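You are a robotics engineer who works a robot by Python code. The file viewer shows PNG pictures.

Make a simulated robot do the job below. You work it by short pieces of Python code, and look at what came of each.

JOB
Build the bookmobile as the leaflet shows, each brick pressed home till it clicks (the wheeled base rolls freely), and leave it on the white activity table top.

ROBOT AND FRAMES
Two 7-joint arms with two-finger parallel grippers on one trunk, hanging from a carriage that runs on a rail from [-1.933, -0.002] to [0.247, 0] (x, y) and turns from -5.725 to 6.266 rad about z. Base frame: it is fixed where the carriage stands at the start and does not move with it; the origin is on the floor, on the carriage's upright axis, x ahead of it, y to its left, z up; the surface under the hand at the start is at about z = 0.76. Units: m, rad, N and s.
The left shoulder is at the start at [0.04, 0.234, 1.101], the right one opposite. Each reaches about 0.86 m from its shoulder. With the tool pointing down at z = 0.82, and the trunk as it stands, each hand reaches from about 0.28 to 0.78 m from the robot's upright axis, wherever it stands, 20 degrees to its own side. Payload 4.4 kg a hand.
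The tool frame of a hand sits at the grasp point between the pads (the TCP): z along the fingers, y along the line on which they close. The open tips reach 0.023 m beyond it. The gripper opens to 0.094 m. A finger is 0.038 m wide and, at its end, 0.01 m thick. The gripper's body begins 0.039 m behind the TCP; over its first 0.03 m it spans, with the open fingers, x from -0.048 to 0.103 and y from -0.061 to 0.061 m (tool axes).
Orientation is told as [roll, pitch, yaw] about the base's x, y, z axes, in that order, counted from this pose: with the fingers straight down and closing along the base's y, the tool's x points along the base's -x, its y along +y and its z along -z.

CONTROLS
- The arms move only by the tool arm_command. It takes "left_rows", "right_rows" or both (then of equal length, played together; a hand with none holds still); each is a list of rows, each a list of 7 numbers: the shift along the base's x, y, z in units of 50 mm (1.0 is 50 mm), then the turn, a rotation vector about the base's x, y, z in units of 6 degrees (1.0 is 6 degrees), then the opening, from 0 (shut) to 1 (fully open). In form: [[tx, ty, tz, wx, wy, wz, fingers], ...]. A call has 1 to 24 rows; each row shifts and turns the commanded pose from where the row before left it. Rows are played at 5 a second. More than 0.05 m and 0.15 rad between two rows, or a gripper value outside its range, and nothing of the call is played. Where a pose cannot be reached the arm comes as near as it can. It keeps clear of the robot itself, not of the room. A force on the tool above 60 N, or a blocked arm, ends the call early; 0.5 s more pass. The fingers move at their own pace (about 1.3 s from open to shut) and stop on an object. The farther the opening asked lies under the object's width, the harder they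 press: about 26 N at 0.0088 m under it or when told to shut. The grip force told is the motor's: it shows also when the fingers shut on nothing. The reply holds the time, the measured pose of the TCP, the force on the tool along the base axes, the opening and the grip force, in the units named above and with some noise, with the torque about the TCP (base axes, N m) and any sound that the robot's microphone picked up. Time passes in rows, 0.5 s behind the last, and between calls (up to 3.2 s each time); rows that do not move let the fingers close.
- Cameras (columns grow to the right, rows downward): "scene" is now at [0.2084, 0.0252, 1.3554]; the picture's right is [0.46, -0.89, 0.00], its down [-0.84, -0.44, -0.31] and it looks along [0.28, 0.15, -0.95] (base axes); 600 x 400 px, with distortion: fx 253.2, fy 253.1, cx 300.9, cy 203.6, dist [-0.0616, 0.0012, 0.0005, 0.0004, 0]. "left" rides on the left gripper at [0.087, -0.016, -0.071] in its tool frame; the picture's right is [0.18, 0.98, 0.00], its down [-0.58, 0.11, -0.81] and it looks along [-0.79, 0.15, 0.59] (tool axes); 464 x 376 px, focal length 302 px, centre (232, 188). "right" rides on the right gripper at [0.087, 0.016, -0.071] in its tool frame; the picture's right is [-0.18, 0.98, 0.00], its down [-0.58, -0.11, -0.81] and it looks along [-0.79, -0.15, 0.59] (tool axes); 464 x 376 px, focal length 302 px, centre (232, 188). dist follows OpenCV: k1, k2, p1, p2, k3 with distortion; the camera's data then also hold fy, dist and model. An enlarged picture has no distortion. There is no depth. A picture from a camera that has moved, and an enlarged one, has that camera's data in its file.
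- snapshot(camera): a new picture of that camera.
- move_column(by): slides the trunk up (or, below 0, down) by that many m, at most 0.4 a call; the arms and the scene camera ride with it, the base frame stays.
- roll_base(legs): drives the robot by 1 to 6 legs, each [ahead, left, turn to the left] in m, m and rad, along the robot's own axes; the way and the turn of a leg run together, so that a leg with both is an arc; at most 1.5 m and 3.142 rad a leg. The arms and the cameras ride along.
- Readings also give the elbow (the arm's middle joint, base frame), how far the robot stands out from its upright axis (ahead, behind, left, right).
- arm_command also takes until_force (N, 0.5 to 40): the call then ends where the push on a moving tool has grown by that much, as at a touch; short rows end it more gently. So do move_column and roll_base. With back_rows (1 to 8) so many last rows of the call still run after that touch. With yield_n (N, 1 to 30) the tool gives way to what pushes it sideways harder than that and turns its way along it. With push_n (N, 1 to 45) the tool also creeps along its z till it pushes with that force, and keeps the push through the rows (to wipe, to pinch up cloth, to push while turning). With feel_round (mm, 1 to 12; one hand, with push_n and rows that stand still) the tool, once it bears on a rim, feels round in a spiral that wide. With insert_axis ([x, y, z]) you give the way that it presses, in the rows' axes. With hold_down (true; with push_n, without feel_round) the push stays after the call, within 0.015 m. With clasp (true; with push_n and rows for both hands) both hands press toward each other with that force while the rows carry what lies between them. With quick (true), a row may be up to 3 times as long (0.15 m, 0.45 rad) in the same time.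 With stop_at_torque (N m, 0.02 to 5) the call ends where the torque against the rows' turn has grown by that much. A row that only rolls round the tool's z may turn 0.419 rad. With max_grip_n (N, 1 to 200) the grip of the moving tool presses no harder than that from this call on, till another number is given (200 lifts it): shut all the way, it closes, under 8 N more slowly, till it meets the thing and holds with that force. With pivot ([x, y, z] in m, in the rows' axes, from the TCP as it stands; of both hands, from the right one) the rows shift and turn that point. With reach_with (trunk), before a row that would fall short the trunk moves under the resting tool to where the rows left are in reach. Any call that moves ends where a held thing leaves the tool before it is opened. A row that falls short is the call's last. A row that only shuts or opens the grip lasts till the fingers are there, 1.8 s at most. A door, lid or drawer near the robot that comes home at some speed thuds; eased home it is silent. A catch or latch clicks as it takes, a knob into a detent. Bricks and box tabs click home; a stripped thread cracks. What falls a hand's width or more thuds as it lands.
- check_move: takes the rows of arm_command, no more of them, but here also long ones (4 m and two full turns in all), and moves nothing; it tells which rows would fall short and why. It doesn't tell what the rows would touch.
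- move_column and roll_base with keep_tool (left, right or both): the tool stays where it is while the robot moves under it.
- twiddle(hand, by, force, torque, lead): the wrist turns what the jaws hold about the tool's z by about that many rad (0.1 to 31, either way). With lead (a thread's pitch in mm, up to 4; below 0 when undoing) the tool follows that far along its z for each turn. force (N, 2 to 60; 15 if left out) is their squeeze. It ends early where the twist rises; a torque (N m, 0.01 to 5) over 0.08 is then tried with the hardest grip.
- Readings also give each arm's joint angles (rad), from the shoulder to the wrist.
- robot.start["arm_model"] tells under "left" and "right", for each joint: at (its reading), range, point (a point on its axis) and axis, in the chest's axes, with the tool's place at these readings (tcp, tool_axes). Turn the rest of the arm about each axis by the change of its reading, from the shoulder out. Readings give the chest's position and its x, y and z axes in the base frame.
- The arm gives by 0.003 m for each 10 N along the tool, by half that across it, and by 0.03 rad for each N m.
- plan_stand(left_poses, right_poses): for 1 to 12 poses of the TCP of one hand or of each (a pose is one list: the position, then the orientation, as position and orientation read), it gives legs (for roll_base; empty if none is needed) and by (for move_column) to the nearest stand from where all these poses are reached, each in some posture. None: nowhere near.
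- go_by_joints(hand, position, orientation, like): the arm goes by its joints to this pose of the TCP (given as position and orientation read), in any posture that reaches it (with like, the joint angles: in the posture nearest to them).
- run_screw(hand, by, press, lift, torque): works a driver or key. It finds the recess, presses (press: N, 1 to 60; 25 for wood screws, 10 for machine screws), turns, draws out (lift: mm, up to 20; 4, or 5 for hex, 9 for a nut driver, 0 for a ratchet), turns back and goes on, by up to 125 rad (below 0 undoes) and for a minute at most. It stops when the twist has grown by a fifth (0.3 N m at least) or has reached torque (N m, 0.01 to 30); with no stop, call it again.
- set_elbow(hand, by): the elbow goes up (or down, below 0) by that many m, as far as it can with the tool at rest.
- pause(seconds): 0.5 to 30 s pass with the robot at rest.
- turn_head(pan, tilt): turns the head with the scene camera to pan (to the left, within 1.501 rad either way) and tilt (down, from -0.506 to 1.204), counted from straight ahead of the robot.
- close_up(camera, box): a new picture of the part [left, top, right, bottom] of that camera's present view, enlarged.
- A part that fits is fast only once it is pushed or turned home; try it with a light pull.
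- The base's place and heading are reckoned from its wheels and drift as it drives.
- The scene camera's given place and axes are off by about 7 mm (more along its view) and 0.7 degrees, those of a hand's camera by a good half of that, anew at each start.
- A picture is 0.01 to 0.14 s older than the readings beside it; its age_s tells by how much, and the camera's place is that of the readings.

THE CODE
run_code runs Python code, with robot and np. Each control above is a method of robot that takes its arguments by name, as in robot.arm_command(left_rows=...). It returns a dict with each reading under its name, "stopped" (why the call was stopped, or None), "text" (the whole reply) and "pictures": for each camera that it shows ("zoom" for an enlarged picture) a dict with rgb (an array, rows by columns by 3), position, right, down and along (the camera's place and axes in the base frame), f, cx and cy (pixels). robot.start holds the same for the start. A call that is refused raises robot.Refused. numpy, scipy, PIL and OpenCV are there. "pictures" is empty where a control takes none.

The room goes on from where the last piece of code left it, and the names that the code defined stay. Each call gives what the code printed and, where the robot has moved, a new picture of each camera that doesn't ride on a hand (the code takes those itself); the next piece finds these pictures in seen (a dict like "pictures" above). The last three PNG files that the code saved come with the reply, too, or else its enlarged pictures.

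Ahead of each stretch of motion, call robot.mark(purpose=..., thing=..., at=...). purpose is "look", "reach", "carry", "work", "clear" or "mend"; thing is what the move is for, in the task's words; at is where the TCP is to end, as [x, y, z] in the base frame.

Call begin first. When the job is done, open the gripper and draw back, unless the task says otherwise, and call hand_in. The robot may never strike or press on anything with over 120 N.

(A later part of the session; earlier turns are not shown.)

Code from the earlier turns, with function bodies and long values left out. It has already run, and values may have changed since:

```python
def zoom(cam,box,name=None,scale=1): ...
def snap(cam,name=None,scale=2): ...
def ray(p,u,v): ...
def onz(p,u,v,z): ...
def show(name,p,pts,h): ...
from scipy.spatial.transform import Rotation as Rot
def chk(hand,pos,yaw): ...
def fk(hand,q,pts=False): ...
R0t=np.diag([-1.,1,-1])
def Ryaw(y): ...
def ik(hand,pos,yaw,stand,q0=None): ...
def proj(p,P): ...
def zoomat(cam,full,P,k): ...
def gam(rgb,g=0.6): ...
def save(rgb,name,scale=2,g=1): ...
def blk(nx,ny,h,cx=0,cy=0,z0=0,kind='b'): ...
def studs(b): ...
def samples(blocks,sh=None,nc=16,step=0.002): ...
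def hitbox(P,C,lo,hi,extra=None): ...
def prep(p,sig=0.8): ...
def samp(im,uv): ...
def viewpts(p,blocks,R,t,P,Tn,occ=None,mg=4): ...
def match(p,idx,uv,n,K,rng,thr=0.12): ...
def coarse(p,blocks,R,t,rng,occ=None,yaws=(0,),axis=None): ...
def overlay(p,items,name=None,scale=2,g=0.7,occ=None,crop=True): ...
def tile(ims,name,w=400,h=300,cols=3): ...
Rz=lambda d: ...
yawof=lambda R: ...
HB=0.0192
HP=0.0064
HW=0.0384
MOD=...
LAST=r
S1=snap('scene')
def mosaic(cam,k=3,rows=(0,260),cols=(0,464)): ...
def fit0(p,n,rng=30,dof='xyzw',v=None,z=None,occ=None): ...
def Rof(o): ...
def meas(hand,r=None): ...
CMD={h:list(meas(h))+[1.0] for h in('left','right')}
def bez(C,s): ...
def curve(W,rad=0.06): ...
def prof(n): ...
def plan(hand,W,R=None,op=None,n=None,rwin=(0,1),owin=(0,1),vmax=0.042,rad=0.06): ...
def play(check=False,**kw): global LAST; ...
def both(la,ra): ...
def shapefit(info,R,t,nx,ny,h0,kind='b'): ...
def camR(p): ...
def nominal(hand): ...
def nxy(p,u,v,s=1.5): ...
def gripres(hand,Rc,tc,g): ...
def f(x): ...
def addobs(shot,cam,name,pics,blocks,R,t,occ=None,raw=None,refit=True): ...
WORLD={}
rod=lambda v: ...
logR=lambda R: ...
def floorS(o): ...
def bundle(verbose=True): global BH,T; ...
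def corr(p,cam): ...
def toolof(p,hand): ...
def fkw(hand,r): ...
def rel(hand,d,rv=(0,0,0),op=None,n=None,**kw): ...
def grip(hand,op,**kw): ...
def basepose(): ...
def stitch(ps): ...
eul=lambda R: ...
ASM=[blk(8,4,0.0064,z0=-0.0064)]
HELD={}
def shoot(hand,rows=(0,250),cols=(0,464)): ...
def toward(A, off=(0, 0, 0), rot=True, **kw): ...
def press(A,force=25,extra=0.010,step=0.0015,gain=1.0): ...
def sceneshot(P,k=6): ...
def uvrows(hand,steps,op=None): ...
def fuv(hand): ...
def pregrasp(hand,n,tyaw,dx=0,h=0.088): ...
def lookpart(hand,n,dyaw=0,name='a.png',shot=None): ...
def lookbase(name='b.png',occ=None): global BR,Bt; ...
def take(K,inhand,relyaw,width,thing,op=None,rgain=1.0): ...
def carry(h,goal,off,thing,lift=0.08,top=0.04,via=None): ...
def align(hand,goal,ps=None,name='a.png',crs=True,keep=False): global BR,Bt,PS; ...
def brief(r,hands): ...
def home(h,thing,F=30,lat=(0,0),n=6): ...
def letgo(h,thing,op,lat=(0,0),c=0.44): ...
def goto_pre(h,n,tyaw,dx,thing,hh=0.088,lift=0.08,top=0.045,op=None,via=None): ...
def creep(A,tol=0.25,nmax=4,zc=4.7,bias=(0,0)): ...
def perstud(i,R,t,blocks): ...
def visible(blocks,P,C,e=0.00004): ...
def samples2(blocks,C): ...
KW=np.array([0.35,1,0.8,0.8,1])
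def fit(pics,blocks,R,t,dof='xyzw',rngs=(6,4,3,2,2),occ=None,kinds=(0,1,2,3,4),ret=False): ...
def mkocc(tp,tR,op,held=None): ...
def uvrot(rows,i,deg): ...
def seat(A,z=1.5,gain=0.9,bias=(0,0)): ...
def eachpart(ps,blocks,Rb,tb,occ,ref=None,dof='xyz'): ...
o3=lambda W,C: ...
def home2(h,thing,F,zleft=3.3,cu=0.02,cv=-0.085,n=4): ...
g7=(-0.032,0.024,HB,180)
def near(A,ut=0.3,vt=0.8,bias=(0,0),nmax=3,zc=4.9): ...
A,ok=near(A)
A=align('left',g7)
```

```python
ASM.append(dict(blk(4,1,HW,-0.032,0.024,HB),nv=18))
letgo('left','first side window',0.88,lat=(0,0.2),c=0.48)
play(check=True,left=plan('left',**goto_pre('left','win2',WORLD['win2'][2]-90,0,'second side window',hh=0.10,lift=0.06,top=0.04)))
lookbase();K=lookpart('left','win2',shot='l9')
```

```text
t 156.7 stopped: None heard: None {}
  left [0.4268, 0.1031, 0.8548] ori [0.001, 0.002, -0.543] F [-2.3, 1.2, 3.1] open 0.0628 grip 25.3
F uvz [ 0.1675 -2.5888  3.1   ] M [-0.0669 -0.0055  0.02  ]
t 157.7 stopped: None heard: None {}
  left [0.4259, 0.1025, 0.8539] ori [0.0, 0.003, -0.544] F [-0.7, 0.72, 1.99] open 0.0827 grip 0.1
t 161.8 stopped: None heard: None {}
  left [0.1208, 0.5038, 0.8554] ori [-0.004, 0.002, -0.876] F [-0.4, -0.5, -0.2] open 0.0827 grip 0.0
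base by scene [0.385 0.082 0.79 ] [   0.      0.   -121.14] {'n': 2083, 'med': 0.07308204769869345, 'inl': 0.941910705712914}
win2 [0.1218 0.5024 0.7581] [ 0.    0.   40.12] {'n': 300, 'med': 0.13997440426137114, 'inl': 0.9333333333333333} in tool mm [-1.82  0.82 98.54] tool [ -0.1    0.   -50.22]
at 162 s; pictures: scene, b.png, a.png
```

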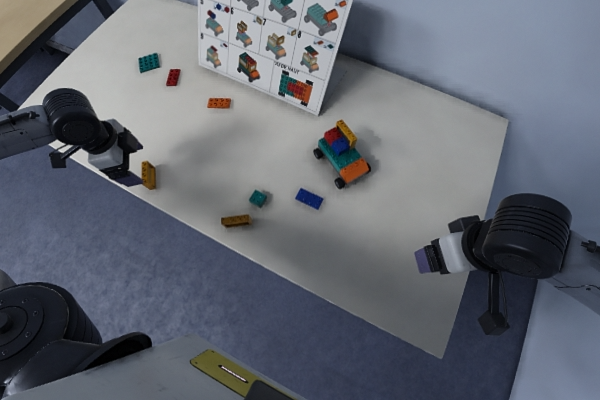

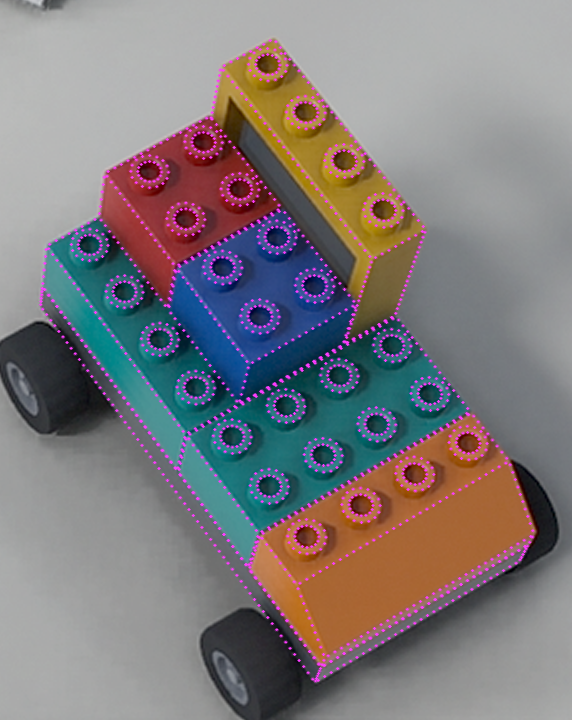

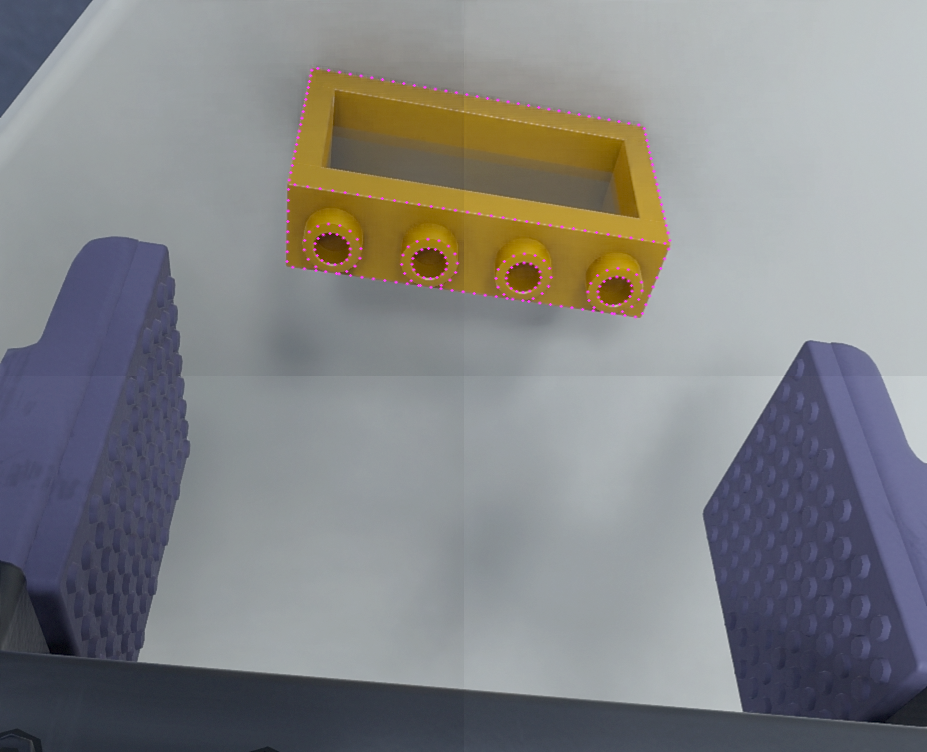

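```python
take(K,(0,0,47.5),90,0.064,'second side window')
g8=(-0.032,-0.024,HB,180)
play(check=True,left=plan('left',**carry('left',g8,(0,-3,29),'second side window',lift=0.10,top=0.03)))
A=align('left',g8)
```

```text
t 163.0 stopped: None heard: None {}
  left [0.1242, 0.503, 0.8051] ori [0.006, 0.001, -0.867] F [-0.3, -0.7, 0.6] open 0.0827 grip 0.1
t 164.3 stopped: None heard: None {}
  left [0.1244, 0.503, 0.8051] ori [0.007, 0.002, -0.866] F [0.14, -0.18, 0.05] open 0.0626 grip 25.9
t 168.3 stopped: None heard: None {}
  left [0.3774, 0.1249, 0.8871] ori [-0.005, -0.004, -0.542] F [0.0, -0.1, -0.5] open 0.0626 grip 25.5
base [0.383  0.0817 0.7902] [  -0.14   -0.14 -121.16] n 949 med 0.08 inl 0.93
held in tool mm [ 0.7   0.02 47.63] [-0.07  0.53 90.06] n 280 med 0.14 inl 0.92
== part off goal (u,v,z) mm [-0.54 -4.05 29.7 ] deg [ 0.58 -0.65  0.16]
at 168 s; pictures: scene, a.png
```

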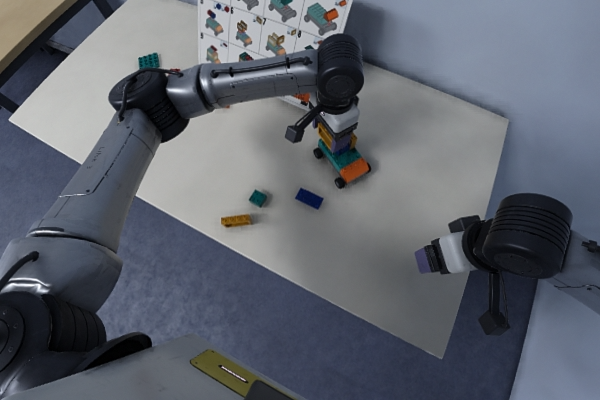

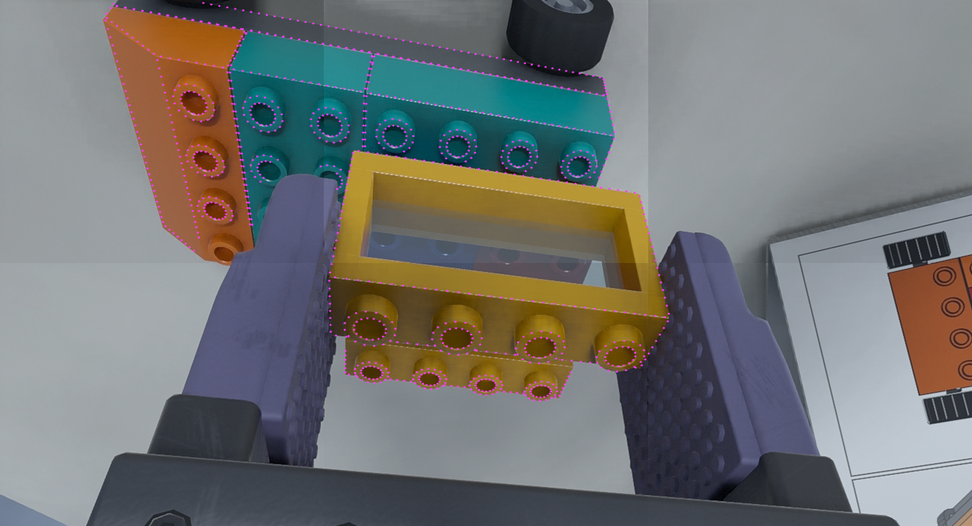

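```python
play(left=toward(A,(0,-0.002,0.015),n=3,rot=(0.55,0.55,0.6)));fuv('left')
A=align('left',g8,crs=False)
assert A['e'][2]<0.018
play(left=toward(A,(0,-0.0003,0.0065),n=2,rot=0));fuv('left')
A=align('left',g8,crs=False)
```

```text
t 169.2 stopped: None heard: None {}
  left [0.3772, 0.1243, 0.873] ori [0.002, 0.002, -0.542] F [-0.1, 0.9, -0.2] open 0.0626 grip 25.4
F uvz [-0.7184 -0.5512 -0.2   ] M [ 0.0257  0.0155 -0.02  ]
base [0.3834 0.0822 0.7898] [   0.01   -0.08 -121.31] n 803 med 0.08 inl 0.94
held in tool mm [ 0.71  0.08 47.7 ] [ 0.    0.44 90.13] n 280 med 0.14 inl 0.90
== part off goal (u,v,z) mm [ 0.09 -3.01 16.59] deg [ 0.03 -0.32  0.17]
t 169.9 stopped: None heard: None {}
  left [0.3813, 0.1217, 0.8637] ori [0.0, 0.004, -0.542] F [-0.1, 0.9, -0.8] open 0.0626 grip 25.7
F uvz [-0.717  -0.5531 -0.8   ] M [-0.0275  0.0067 -0.01  ]
base [0.3833 0.0812 0.7891] [  -0.01    0.07 -121.17] n 786 med 0.08 inl 0.94
held in tool mm [ 0.88  0.15 47.42] [-0.19  0.27 90.41] n 279 med 0.14 inl 0.93
== part off goal (u,v,z) mm [-0.58  0.37  7.22] deg [ 0.07 -0.28  0.47]
at 170 s; pictures: scene, a.png
```

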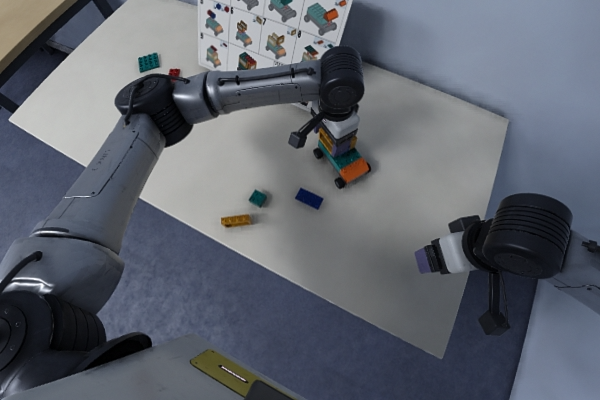

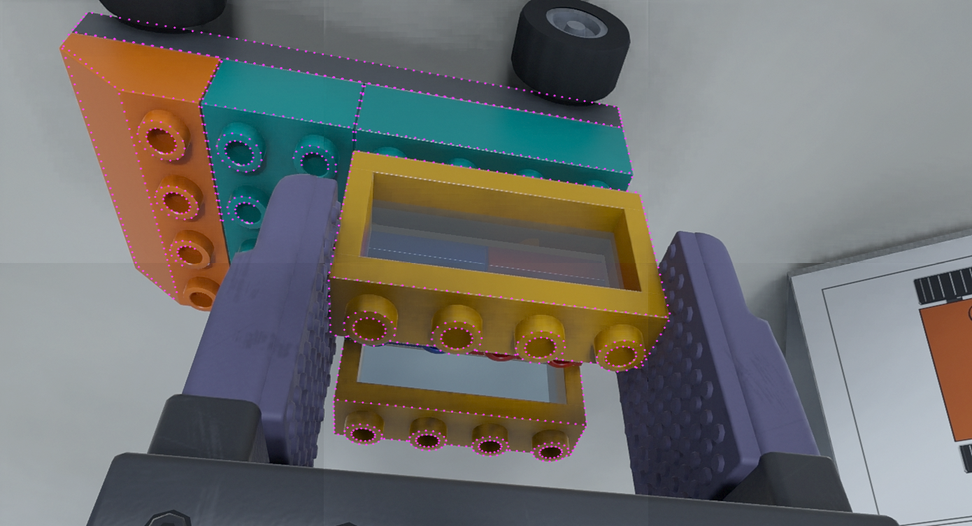

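```python
A,ok=near(A)
if ok: seat(A,z=1.8);A=align('left',g8,crs=False,keep=True)
```

```text
t 170.6 stopped: None heard: None {}
  left [0.3801, 0.1202, 0.8612] ori [0.0, 0.004, -0.542] F [0.5, 0.8, -0.1] open 0.0626 grip 25.9
base [0.3826 0.0808 0.7905] [  -0.01   -0.   -121.03] n 825 med 0.09 inl 0.94
== part off goal (u,v,z) mm [-0.11  0.29  3.86] deg [ 0.05 -0.25  0.36]
t 171.4 stopped: None heard: None {}
  left [0.3799, 0.1206, 0.8603] ori [0.002, 0.002, -0.542] F [0.9, 0.0, 2.3] open 0.0626 grip 26.1
F uvz [-0.464   0.7712  2.3   ] M [-0.0155  0.0257 -0.02  ]
base [0.3824 0.0802 0.7897] [  -0.12    0.01 -121.06] n 826 med 0.09 inl 0.95
== part off goal (u,v,z) mm [-0.09  0.22  3.36] deg [ 0.2  -0.18  0.32]
at 172 s; pictures: scene, a.png
```

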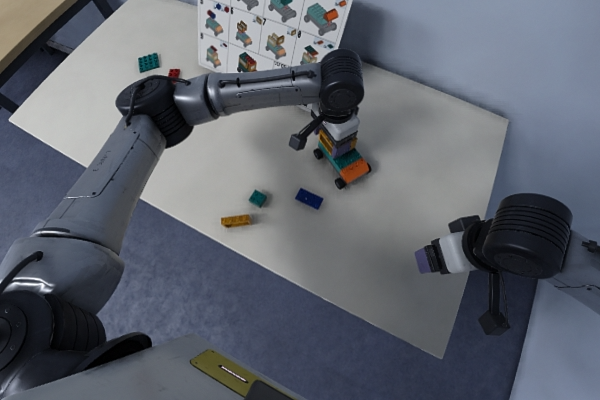

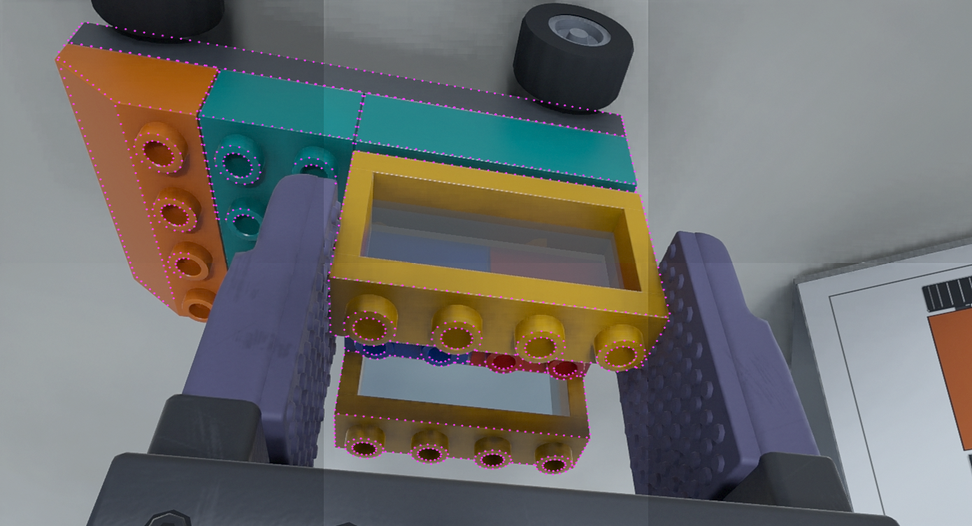

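```python
r=home2('left','second side window',17,cv=-0.06)
A=align('left',g8)
```

```text
t 172.8 stopped: None heard: click {}
  left [0.3792, 0.1215, 0.857] ori [0.005, 0.0, -0.541] F [-0.7, 1.3, 14.4] open 0.0626 grip 25.8
F uvz [-0.7524 -1.2704 14.4   ] M [-0.0979  0.1044 -0.01  ]
base [0.3832 0.0813 0.7896] [  -0.11    0.08 -121.18] n 855 med 0.10 inl 0.94
held in tool mm [ 0.94  0.05 47.46] [-0.01  0.39 90.19] n 248 med 0.16 inl 0.92
== part off goal (u,v,z) mm [-0.01  0.15 -0.12] deg [ 0.17 -0.08  0.11]
at 173 s; pictures: scene, a.png
```

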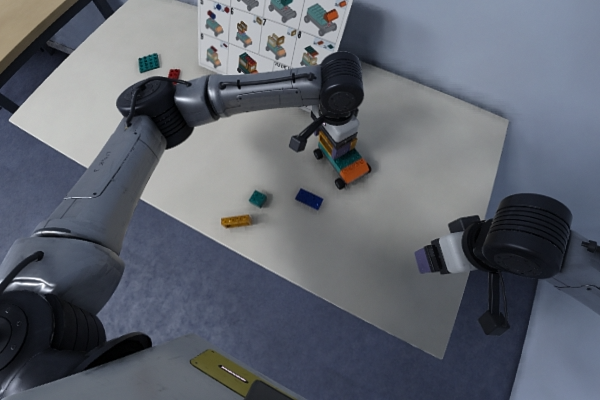

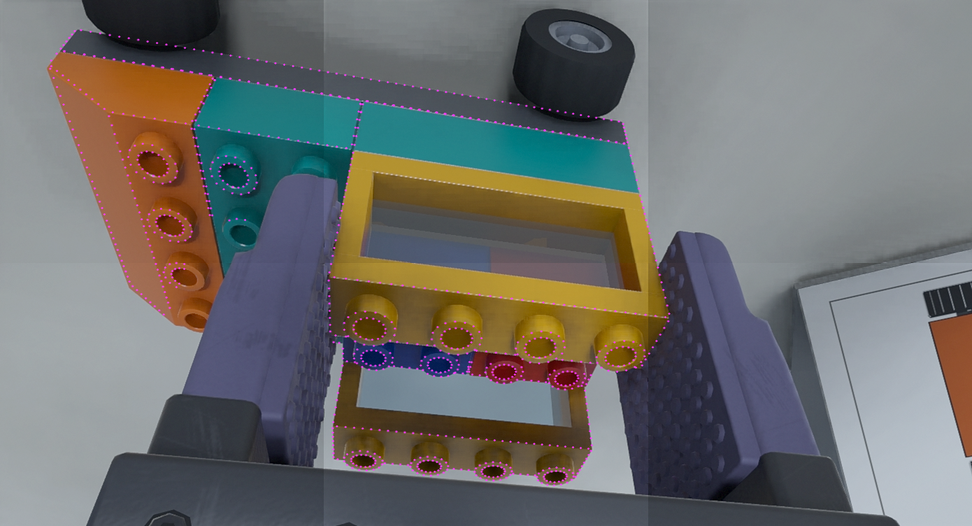

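```python
ASM.append(dict(blk(4,1,HW,-0.032,-0.024,HB),nv=18))
def letgo(h,thing,op,lat=(0,0),c=0.46):
    p=np.array(LAST[h+'_position']);robot.mark(purpose='clear',thing=thing,at=(p+[0,0,0.07]).tolist())
    up=max(0,c*LAST[h+'_contact_force'][2])
    r=play(**{h:uvrows(h,[(lat[0]/2,lat[1]/2,up/2)]*2)});fuv(h)
    assert r[h+'_contact_force'][2]<9
    grip(h,op);CMD[h][0],CMD[h][1]=meas(h)
letgo('left','second side window',0.85,lat=(0,0.6))
la=goto_pre('left','orangeP',WORLD['orangeP'][2]-90,-0.009,'orange roof plate',hh=0.075,lift=0.055,top=0.06,op=0.88)
ra=goto_pre('right','win1',WORLD['win1'][2]+90,0,'front window',hh=0.10,top=0.045,op=0.88);ra['W']=ra['W'][1:]
rows=both(la,ra);print(len(rows['left']))
play(check=True,**rows);print(LAST['right_joint angles'])
K=lookpart('right','win1',shot='r3')
```

```text
t 173.9 stopped: None heard: None {}
  left [0.3795, 0.121, 0.8563] ori [0.003, 0.0, -0.541] F [1.9, -0.7, -0.1] open 0.0626 grip 26.1
F uvz [-0.3848  1.9879 -0.1   ] M [ 0.0871  0.0878 -0.03  ]
t 174.6 stopped: None heard: None {}
  left [0.3769, 0.1195, 0.8575] ori [0.003, 0.002, -0.543] F [0.5, -0.35, -0.4] open 0.0798 grip 0.1
15
t 178.1 stopped: None heard: None {}
  left [0.3957, 0.4724, 0.8302] ori [0.0, 0.005, 0.422] F [-0.1, 0.2, -0.1] open 0.0828 grip 0.1
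  right [0.126, 0.2324, 0.8551] ori [0.003, 0.013, 0.608] F [0.3, 0.2, -0.5] open 0.0833 grip 0.1
[1.339, -0.332, -1.628, 1.607, 1.367, -1.597, 1.346]
win1 [0.1254 0.2344 0.7596] [  0.     0.   -54.77] {'n': 303, 'med': 0.12623236381524675, 'inl': 0.9240924092409241} in tool mm [-2.58  1.67 98.08] tool [ 0.16  0.73 34.84]
at 178 s; pictures: scene, a.png
```

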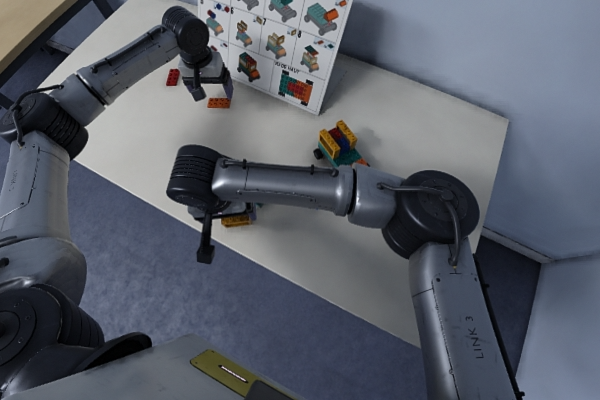

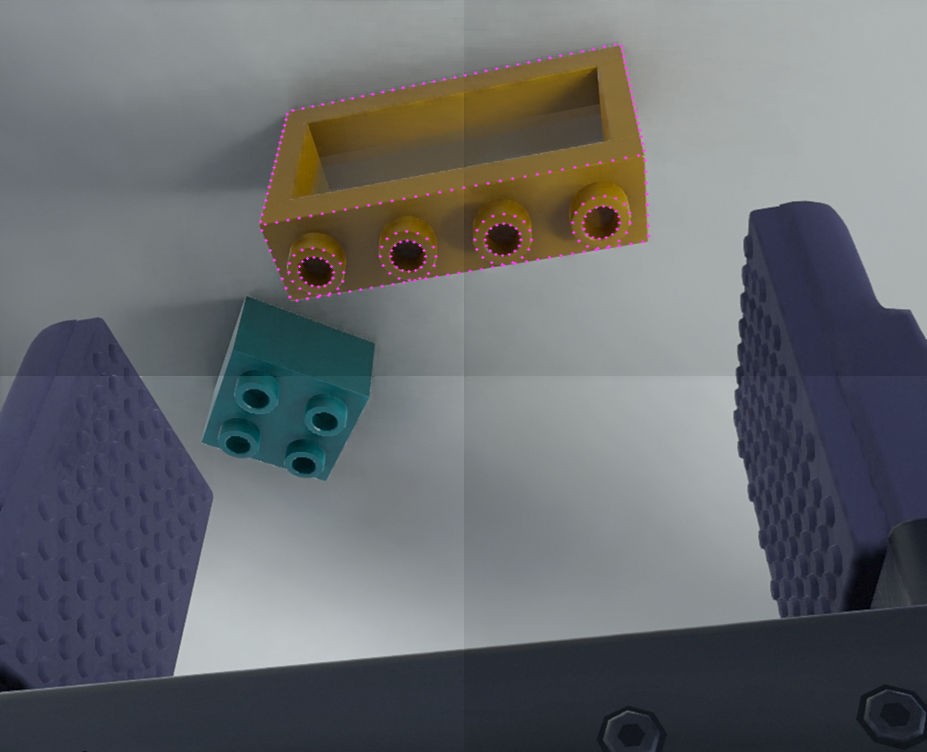

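```python
take(K,(-4,0,38),-90,0.064,'front window',rgain=0.7)
g9=(0.024,0,HB,90)
play(check=True,right=plan('right',**carry('right',g9,(2,0,26),'front window',lift=0.11,top=0.045)))
A=align('right',g9)
```

```text
t 179.3 stopped: None heard: None {}
  right [0.1233, 0.2321, 0.7961] ori [0.002, 0.003, 0.615] F [-0.7, 0.9, 0.1] open 0.0833 grip 0.1
t 180.5 stopped: None heard: None {}
  right [0.1233, 0.2321, 0.7957] ori [0.002, 0.003, 0.615] F [0.0, -0.08, -0.09] open 0.0628 grip 26.0
t 183.9 stopped: None heard: None {}
  right [0.3669, 0.0554, 0.873] ori [-0.001, 0.0, 1.027] F [0.4, 0.3, -0.5] open 0.0628 grip 26.5
base [0.3814 0.0824 0.7909] [   0.11    0.08 -121.24] n 738 med 0.17 inl 0.87
held in tool mm [-4.18 -0.23 38.33] [  0.1   -0.04 -90.  ] n 282 med 0.12 inl 0.90
== part off goal (u,v,z) mm [ 3.09  1.34 24.65] deg [-0.02  0.07  0.29]
at 184 s; pictures: scene, a.png
```

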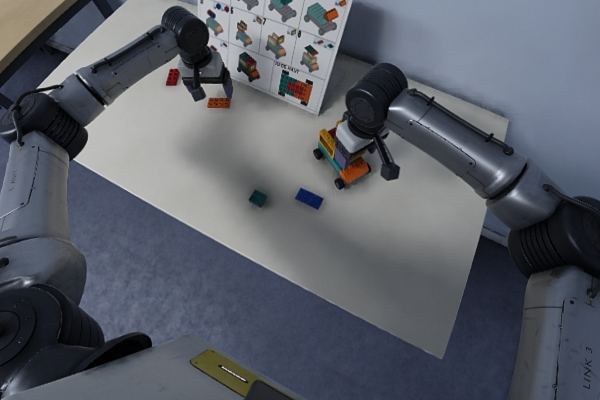

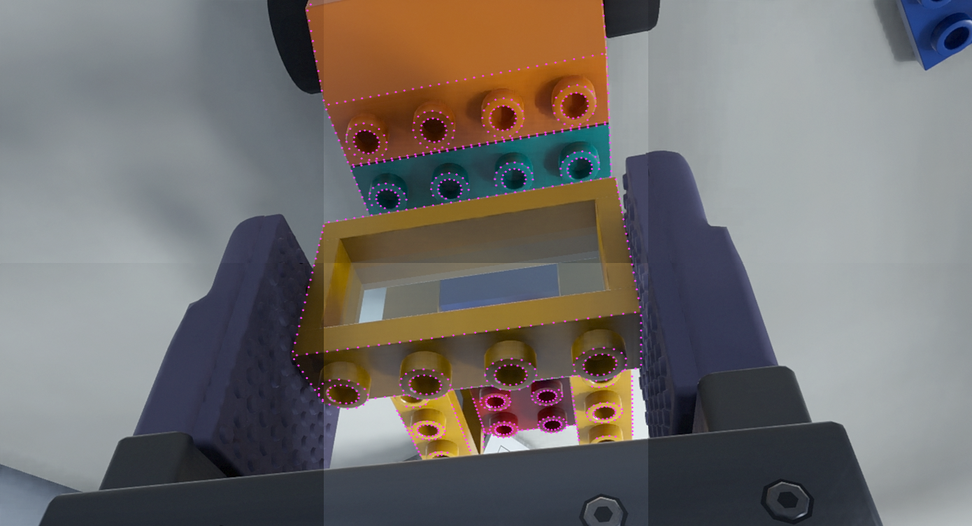

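```python
play(right=toward(A,(-0.0003,0,0.009),n=3,rot=(0,0,0.7)));fuv('right')
A=align('right',g9,crs=False)
A,ok=near(A,bias=(-0.3,0),vt=0.6);print(ok)
zs=corr(zoomat('scene',S1,A['t']+[0,0,0.01],6),'scene');save(zs['rgb'],'b.png',2,0.7)
```

```text
t 184.8 stopped: None heard: None {}
  right [0.3681, 0.0586, 0.8576] ori [-0.001, 0.001, 1.027] F [-0.3, 0.2, -0.6] open 0.0628 grip 26.1
F uvz [-0.0154 -0.3602 -0.6   ] M [-0.0189  0.0119 -0.03  ]
base [0.3816 0.0835 0.789 ] [  -0.16    0.35 -121.1 ] n 605 med 0.15 inl 0.88
held in tool mm [-4.21 -0.21 38.3 ] [  0.17  -0.05 -89.99] n 281 med 0.13 inl 0.93
== part off goal (u,v,z) mm [ 0.63  0.68 10.75] deg [ 0.26 -0.28  0.04]
t 185.4 stopped: None heard: None {}
  right [0.3667, 0.059, 0.8523] ori [-0.001, 0.0, 1.027] F [0.0, 0.5, 0.3] open 0.0628 grip 25.5
base [0.383  0.0833 0.7909] [   0.11    0.27 -121.26] n 572 med 0.15 inl 0.86
== part off goal (u,v,z) mm [-1.34  0.02  5.2 ] deg [ 0.04 -0.04  0.2 ]
t 186.0 stopped: None heard: None {}
  right [0.3673, 0.0593, 0.8523] ori [-0.001, 0.0, 1.027] F [0.2, 0.5, 0.3] open 0.0628 grip 25.4
base [0.3818 0.0823 0.7902] [  -0.1     0.31 -121.24] n 565 med 0.14 inl 0.85
== part off goal (u,v,z) mm [-0.35  0.16  4.99] deg [ 0.18 -0.13  0.21]
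True
at 186 s; pictures: scene, a.png, b.png
```

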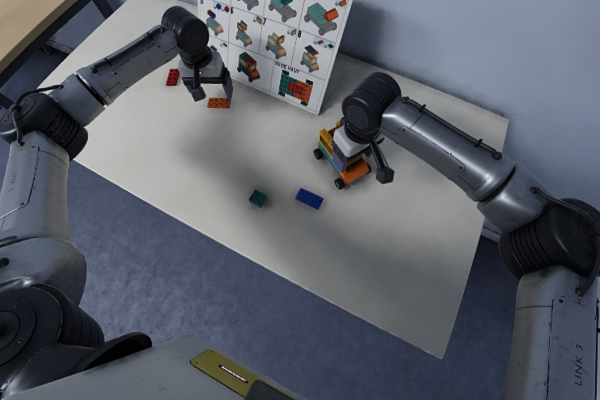

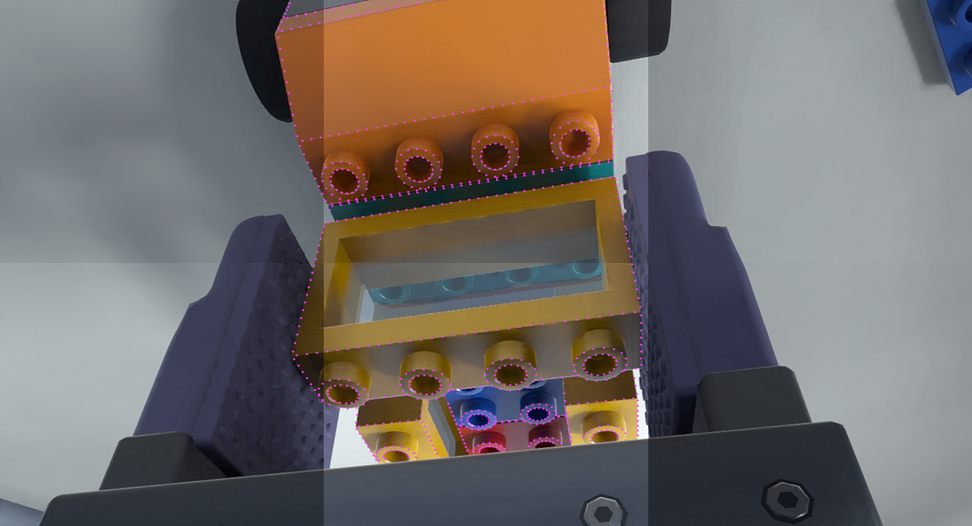

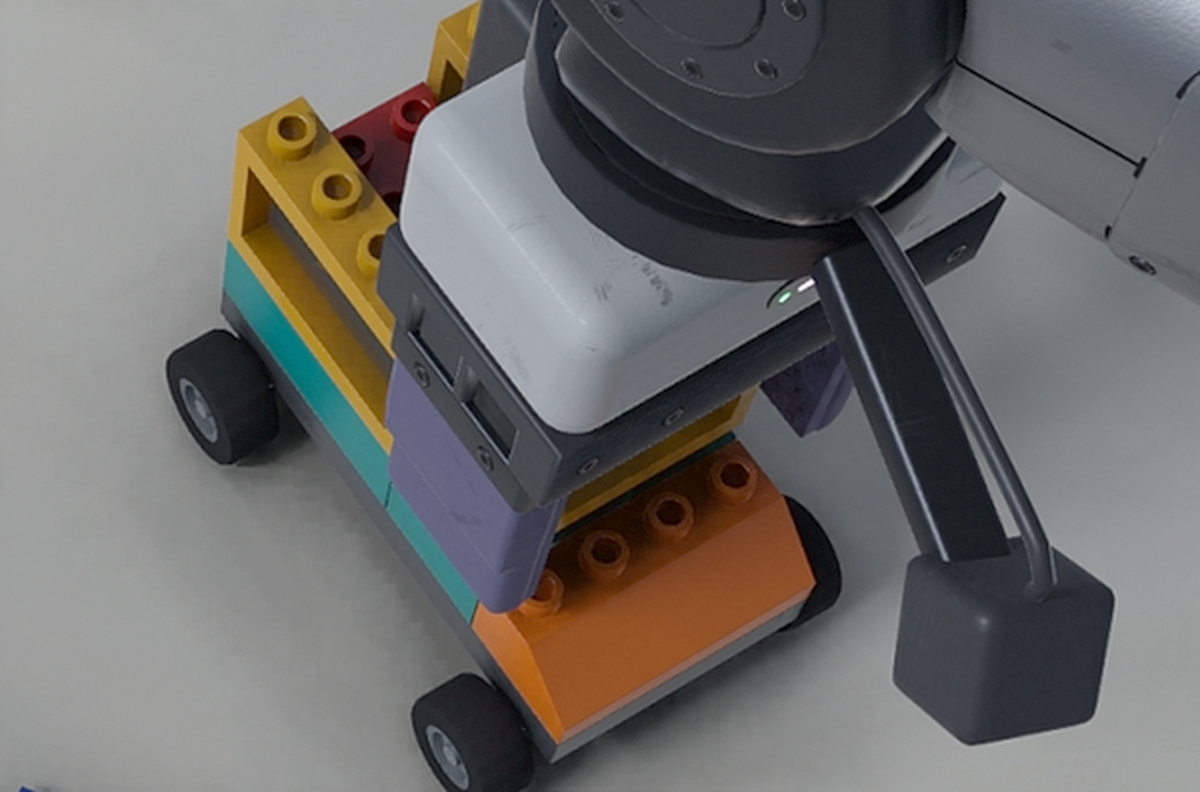

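```python
seat(A,z=1.8,bias=(-0.3,0));A=align('right',g9,crs=False,keep=True)
```

```text
t 186.9 stopped: None heard: None {}
  right [0.3662, 0.059, 0.8505] ori [0.0, 0.001, 1.026] F [-0.5, 1.5, 2.0] open 0.0628 grip 26.0
F uvz [-1.0231 -1.2055  2.    ] M [-0.0171 -0.0104 -0.05  ]
base [0.3831 0.0847 0.7899] [  -0.21    0.26 -121.41] n 529 med 0.14 inl 0.86
== part off goal (u,v,z) mm [-0.19 -0.03  3.59] deg [ 0.3  -0.09  0.27]
at 187 s; pictures: scene, a.png
```

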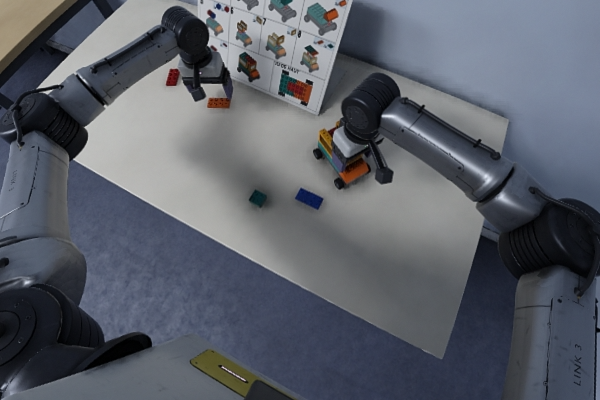

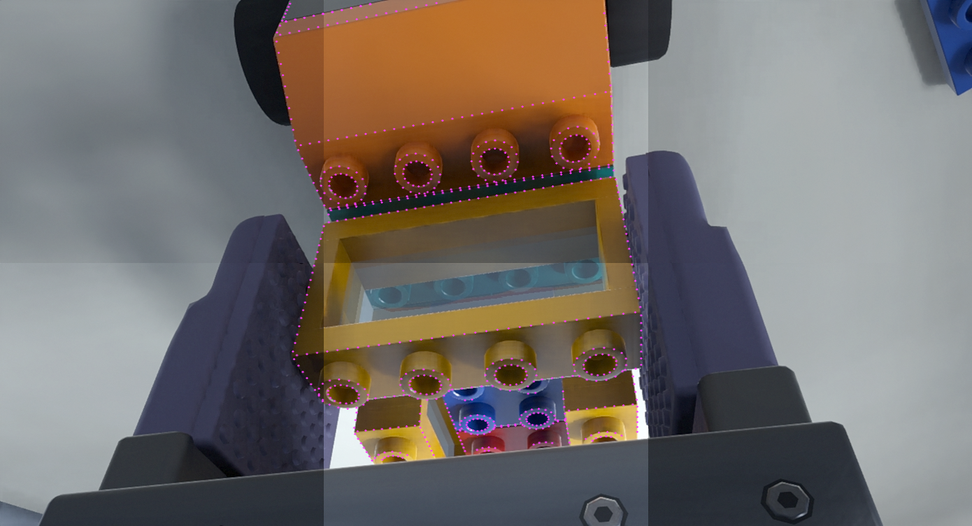

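```python
r=home2('right','front window',17,zleft=3.6,cu=0.06,cv=-0.07)
A=align('right',g9)
```

```text
t 188.2 stopped: None heard: click {}
  right [0.3678, 0.0604, 0.8479] ori [0.002, -0.008, 1.023] F [0.0, -0.1, 18.6] open 0.0628 grip 25.7
F uvz [ 0.0853  0.0521 18.6   ] M [-0.1887  0.0019 -0.1   ]
base [0.3839 0.0839 0.7904] [   0.08    0.27 -121.52] n 462 med 0.16 inl 0.89
held in tool mm [-4.15 -0.21 38.3 ] [  0.1   -0.03 -90.01] n 281 med 0.12 inl 0.93
== part off goal (u,v,z) mm [-0.01 -0.1   0.08] deg [-0.09  0.22  0.23]
at 188 s; pictures: scene, a.png
```

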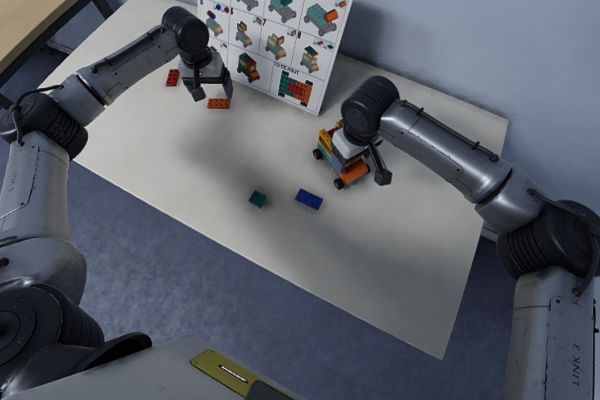

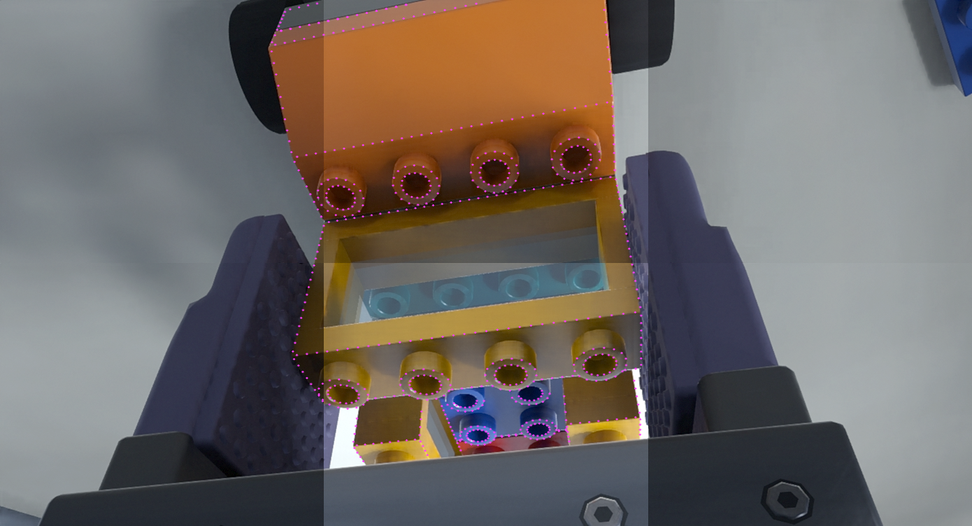

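```python
ASM.append(dict(blk(1,4,HW,0.024,0,HB),nv=18))
letgo('right','front window',0.86,lat=(-0.6,0.8))
p=CMD['right'][0]
robot.mark(purpose='clear',thing='front window',at=[0.21,-0.22,0.95])
play(check=True,right=plan('right',[p+[0,0,0.075],(0.21,-0.22,0.95)],R=Ryaw(45),rwin=(0.2,1)))
lookbase();K=lookpart('left','orangeP',shot='l10')
```

```text
t 189.2 stopped: None heard: None {}
  right [0.3666, 0.0581, 0.847] ori [-0.001, -0.001, 1.023] F [1.0, -0.4, 1.2] open 0.0628 grip 25.9
F uvz [-0.1818  1.0616  1.2   ] M [-0.0569  0.0355 -0.04  ]
t 190.1 stopped: None heard: None {}
  right [0.3667, 0.0582, 0.8471] ori [-0.001, -0.001, 1.023] F [0.2, 0.11, -0.39] open 0.0811 grip 0.1
t 193.2 stopped: None heard: None {}
  right [0.2077, -0.2175, 0.9515] ori [0.001, 0.002, 0.782] F [0.3, -0.2, 0.2] open 0.0811 grip 0.0
base by scene [0.3833 0.0811 0.79  ] [   0.      0.   -121.37] {'n': 2076, 'med': 0.0716345699460561, 'inl': 0.9484585741811176}
orangeP [0.4015 0.4769 0.7583] [  0.     0.   114.55] {'n': 446, 'med': 0.08912500776131349, 'inl': 0.9372197309417041} in tool mm [-7.03  0.35 71.51] tool [-0.07  0.17 24.07]
at 193 s; pictures: scene, b.png, a.png
```

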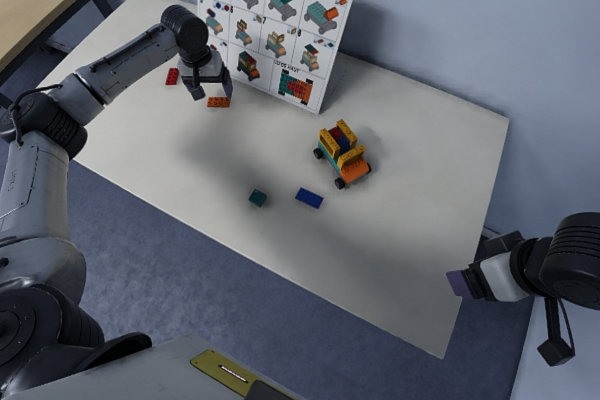

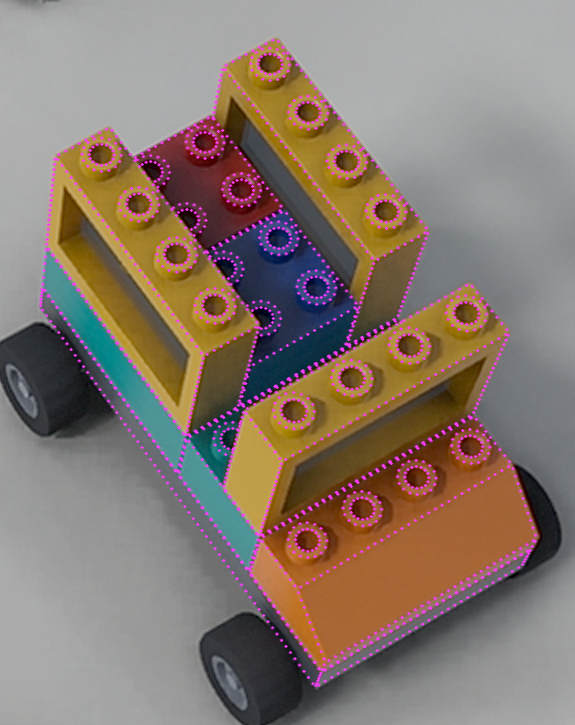

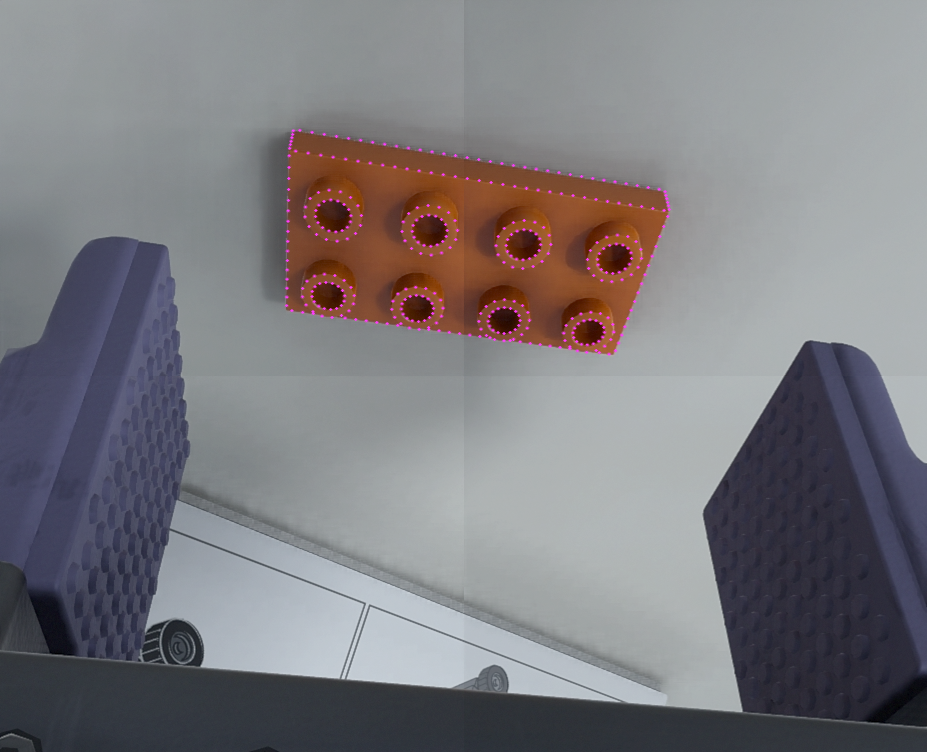

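```python
def godown(K,inhand,relyaw,thing,op=None,rgain=0.8,n=4):
    h=K['hand'];Rg=Ryaw(yawof(K['R'])-relyaw);tcp=K['t']-Rg@(np.array(inhand)*1e-3)
    Rm=Rot.from_matrix([K['tR'],meas(h)[1]]).mean().as_matrix()
    robot.mark(purpose='reach',thing=thing,at=tcp.tolist())
    play(**{h:rel(h,tcp-K['tp'],rgain*logR(Rg@Rm.T),op=op,n=n)})
def shut(K,relyaw,width,tol=0.002):
    h=K['hand'];r=grip(h,0);th=K['tR'].T@(K['t']-K['tp']);th[1]=0.00035
    HELD[h]=(K['n'],R0t@Rz(relyaw),th);CMD[h][0],CMD[h][1]=meas(h)
    assert abs(r[h+'_opening']-width+0.0015)<tol,'grip'
godown(K,(-9,0.35,25.0),90,'orange roof plate',op=0.83)
K=lookpart('left','orangeP')
```

```text
t 194.6 stopped: None heard: None {}
  left [0.3952, 0.4715, 0.7832] ori [-0.001, -0.001, 0.431] F [-0.5, -1.1, 2.7] open 0.0767 grip 0.0
orangeP [0.4012 0.477  0.7581] [  0.     0.   114.59] {'n': 415, 'med': 0.109677788672436, 'inl': 0.9590361445783132} in tool mm [-8.66  1.3  24.97] tool [ 0.02 -0.17 24.68]
at 195 s; pictures: scene, a.png
```

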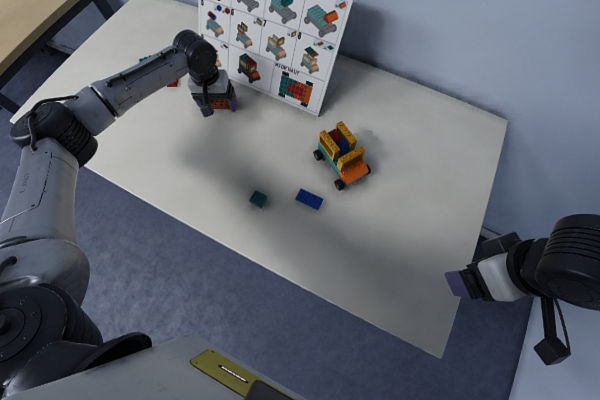

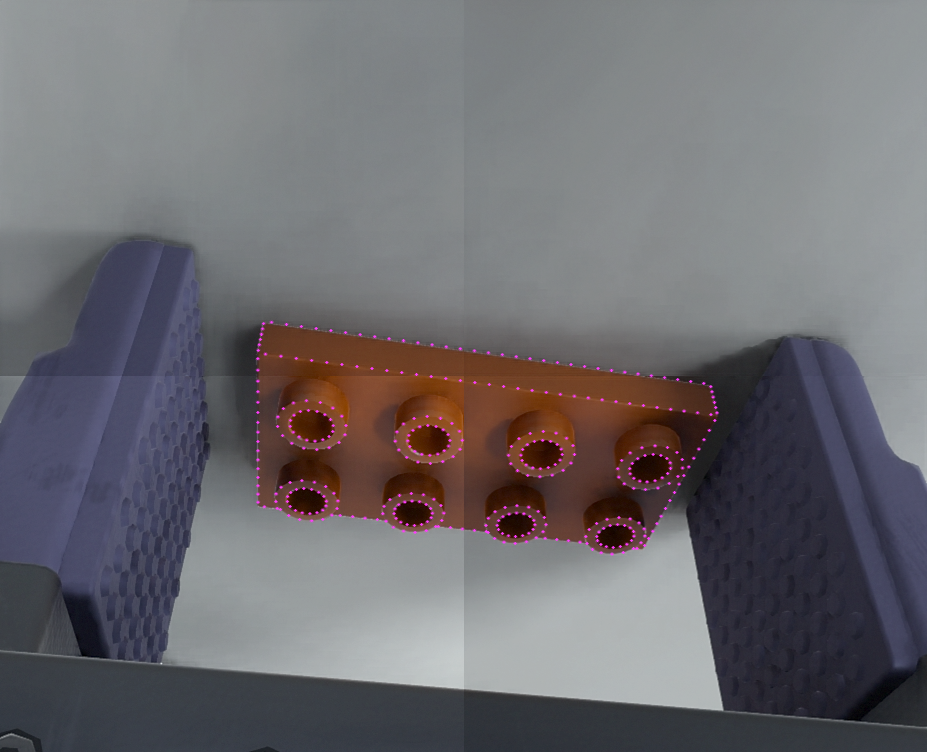

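```python
ps,big=shoot('left',(100,225),(77,385));tp,tR=toolof(ps[0],'left')
KW0=KW.copy();KW[:]=[.5,1,1,1,1]
R,t,i=fit(ps,MOD['orangeP'],K['R'],K['t'],'xyzw',rngs=(4,4),occ=mkocc(tp,tR,0.0767),kinds=(0,1,2,3),ret=True);shapefit(i,R,t,4,2,HP);KW[:]=KW0
play(left=rel('left',tR[:,1]*0.0008+[0,0,0.0024],n=1))
K=lookpart('left','orangeP')
zt=(K['tR'].T@(K['t']-K['tp']))[2];assert 0.0252<zt<0.0275
shut(K,90,0.064)
g10=(0.016,0,HB+HW,-90)
play(check=True,left=plan('left',**carry('left',g10,(0,0,20),'orange roof plate',lift=0.135,top=0.025)))
A=align('left',g10)
```

```text
[-0.1119 -0.0631  0.4932  0.1353 -0.0275  0.0525  4.6201  2.895   4.1478  0.302   6.1053] 0.25159314988964243
t 195.1 stopped: None heard: None {}
  left [0.3936, 0.4728, 0.7849] ori [-0.001, -0.001, 0.429] F [0.8, -0.2, 0.1] open 0.0767 grip 0.1
orangeP [0.4027 0.4763 0.759 ] [  0.     0.   114.59] {'n': 420, 'med': 0.1315019455862543, 'inl': 0.9571428571428572} in tool mm [-8.91  0.75 26.07] tool [-0.06 -0.21 24.62]
t 196.4 stopped: None heard: None {}
  left [0.3937, 0.4728, 0.7851] ori [-0.001, -0.001, 0.429] F [0.08, 0.38, -0.15] open 0.063 grip 25.6
t 200.2 stopped: None heard: None {}
  left [0.3708, 0.0609, 0.8961] ori [0.001, 0.008, 1.019] F [0.1, -0.3, 0.1] open 0.063 grip 25.8
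base [0.3795 0.0836 0.7901] [   0.09    0.12 -121.45] n 845 med 0.12 inl 0.91
held in tool mm [-8.62  0.32 26.78] [ 0.32 -0.06 90.1 ] n 436 med 0.11 inl 0.95
== part off goal (u,v,z) mm [-0.68  3.24 21.55] deg [-0.28 -0.92 -0.09]
at 200 s; pictures: scene, a.png
```

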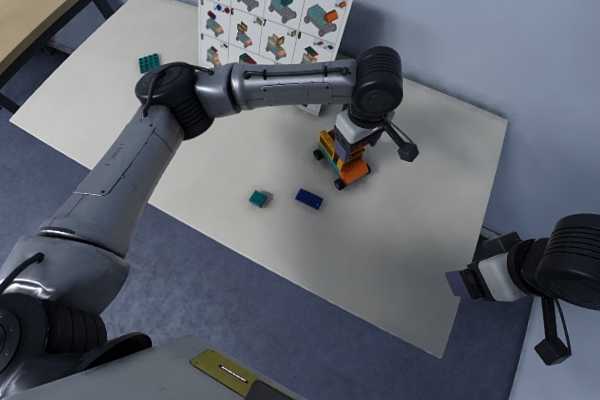

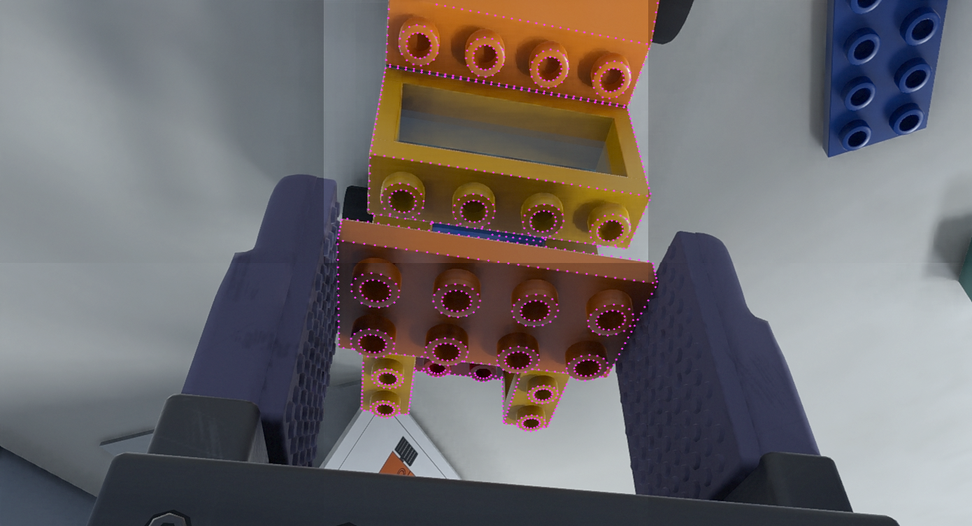

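```python
play(left=toward(A,(-0.0002,0,0.009),n=3,rot=(0.55,0.55,0)));fuv('left')
A=align('left',g10,crs=False)
A,ok=near(A,bias=(-0.2,0),vt=0.6);print(ok)
if ok: seat(A,z=1.8,bias=(-0.2,0));A=align('left',g10,crs=False)
```

```text
t 201.1 stopped: None heard: None {}
  left [0.368, 0.0607, 0.8826] ori [0.003, -0.004, 1.019] F [0.1, -0.2, 0.3] open 0.063 grip 25.9
F uvz [0.1184 0.1897 0.3   ] M [0.0085 0.0052 0.01  ]
base [0.3804 0.083  0.788 ] [  -0.02    0.13 -121.36] n 861 med 0.12 inl 0.92
held in tool mm [-8.65  0.31 26.79] [ 0.28 -0.03 90.07] n 434 med 0.11 inl 0.95
== part off goal (u,v,z) mm [0.03 0.22 8.3 ] deg [-0.26 -0.22 -0.18]
t 201.6 stopped: None heard: None {}
  left [0.3678, 0.0614, 0.8809] ori [0.003, -0.004, 1.019] F [-0.5, -0.3, -0.7] open 0.063 grip 26.1
base [0.3792 0.0832 0.7906] [   0.06    0.14 -121.33] n 897 med 0.12 inl 0.91
== part off goal (u,v,z) mm [-0.3  -0.01  6.11] deg [-0.19 -0.17 -0.23]
True
t 202.4 stopped: None heard: None {}
  left [0.3684, 0.0624, 0.8775] ori [0.002, -0.004, 1.021] F [-0.7, 0.7, 4.7] open 0.063 grip 25.8
F uvz [-0.234  -0.9619  4.7   ] M [ 0.0189 -0.0119  0.03  ]
base [0.3788 0.0837 0.7909] [  -0.05    0.22 -121.29] n 940 med 0.13 inl 0.91
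held in tool mm [-8.64  0.31 26.78] [ 0.27 -0.02 90.06] n 436 med 0.12 inl 0.95
== part off goal (u,v,z) mm [-0.02  0.06  3.34] deg [-0.23 -0.21 -0.15]
at 202 s; pictures: scene, a.png
```

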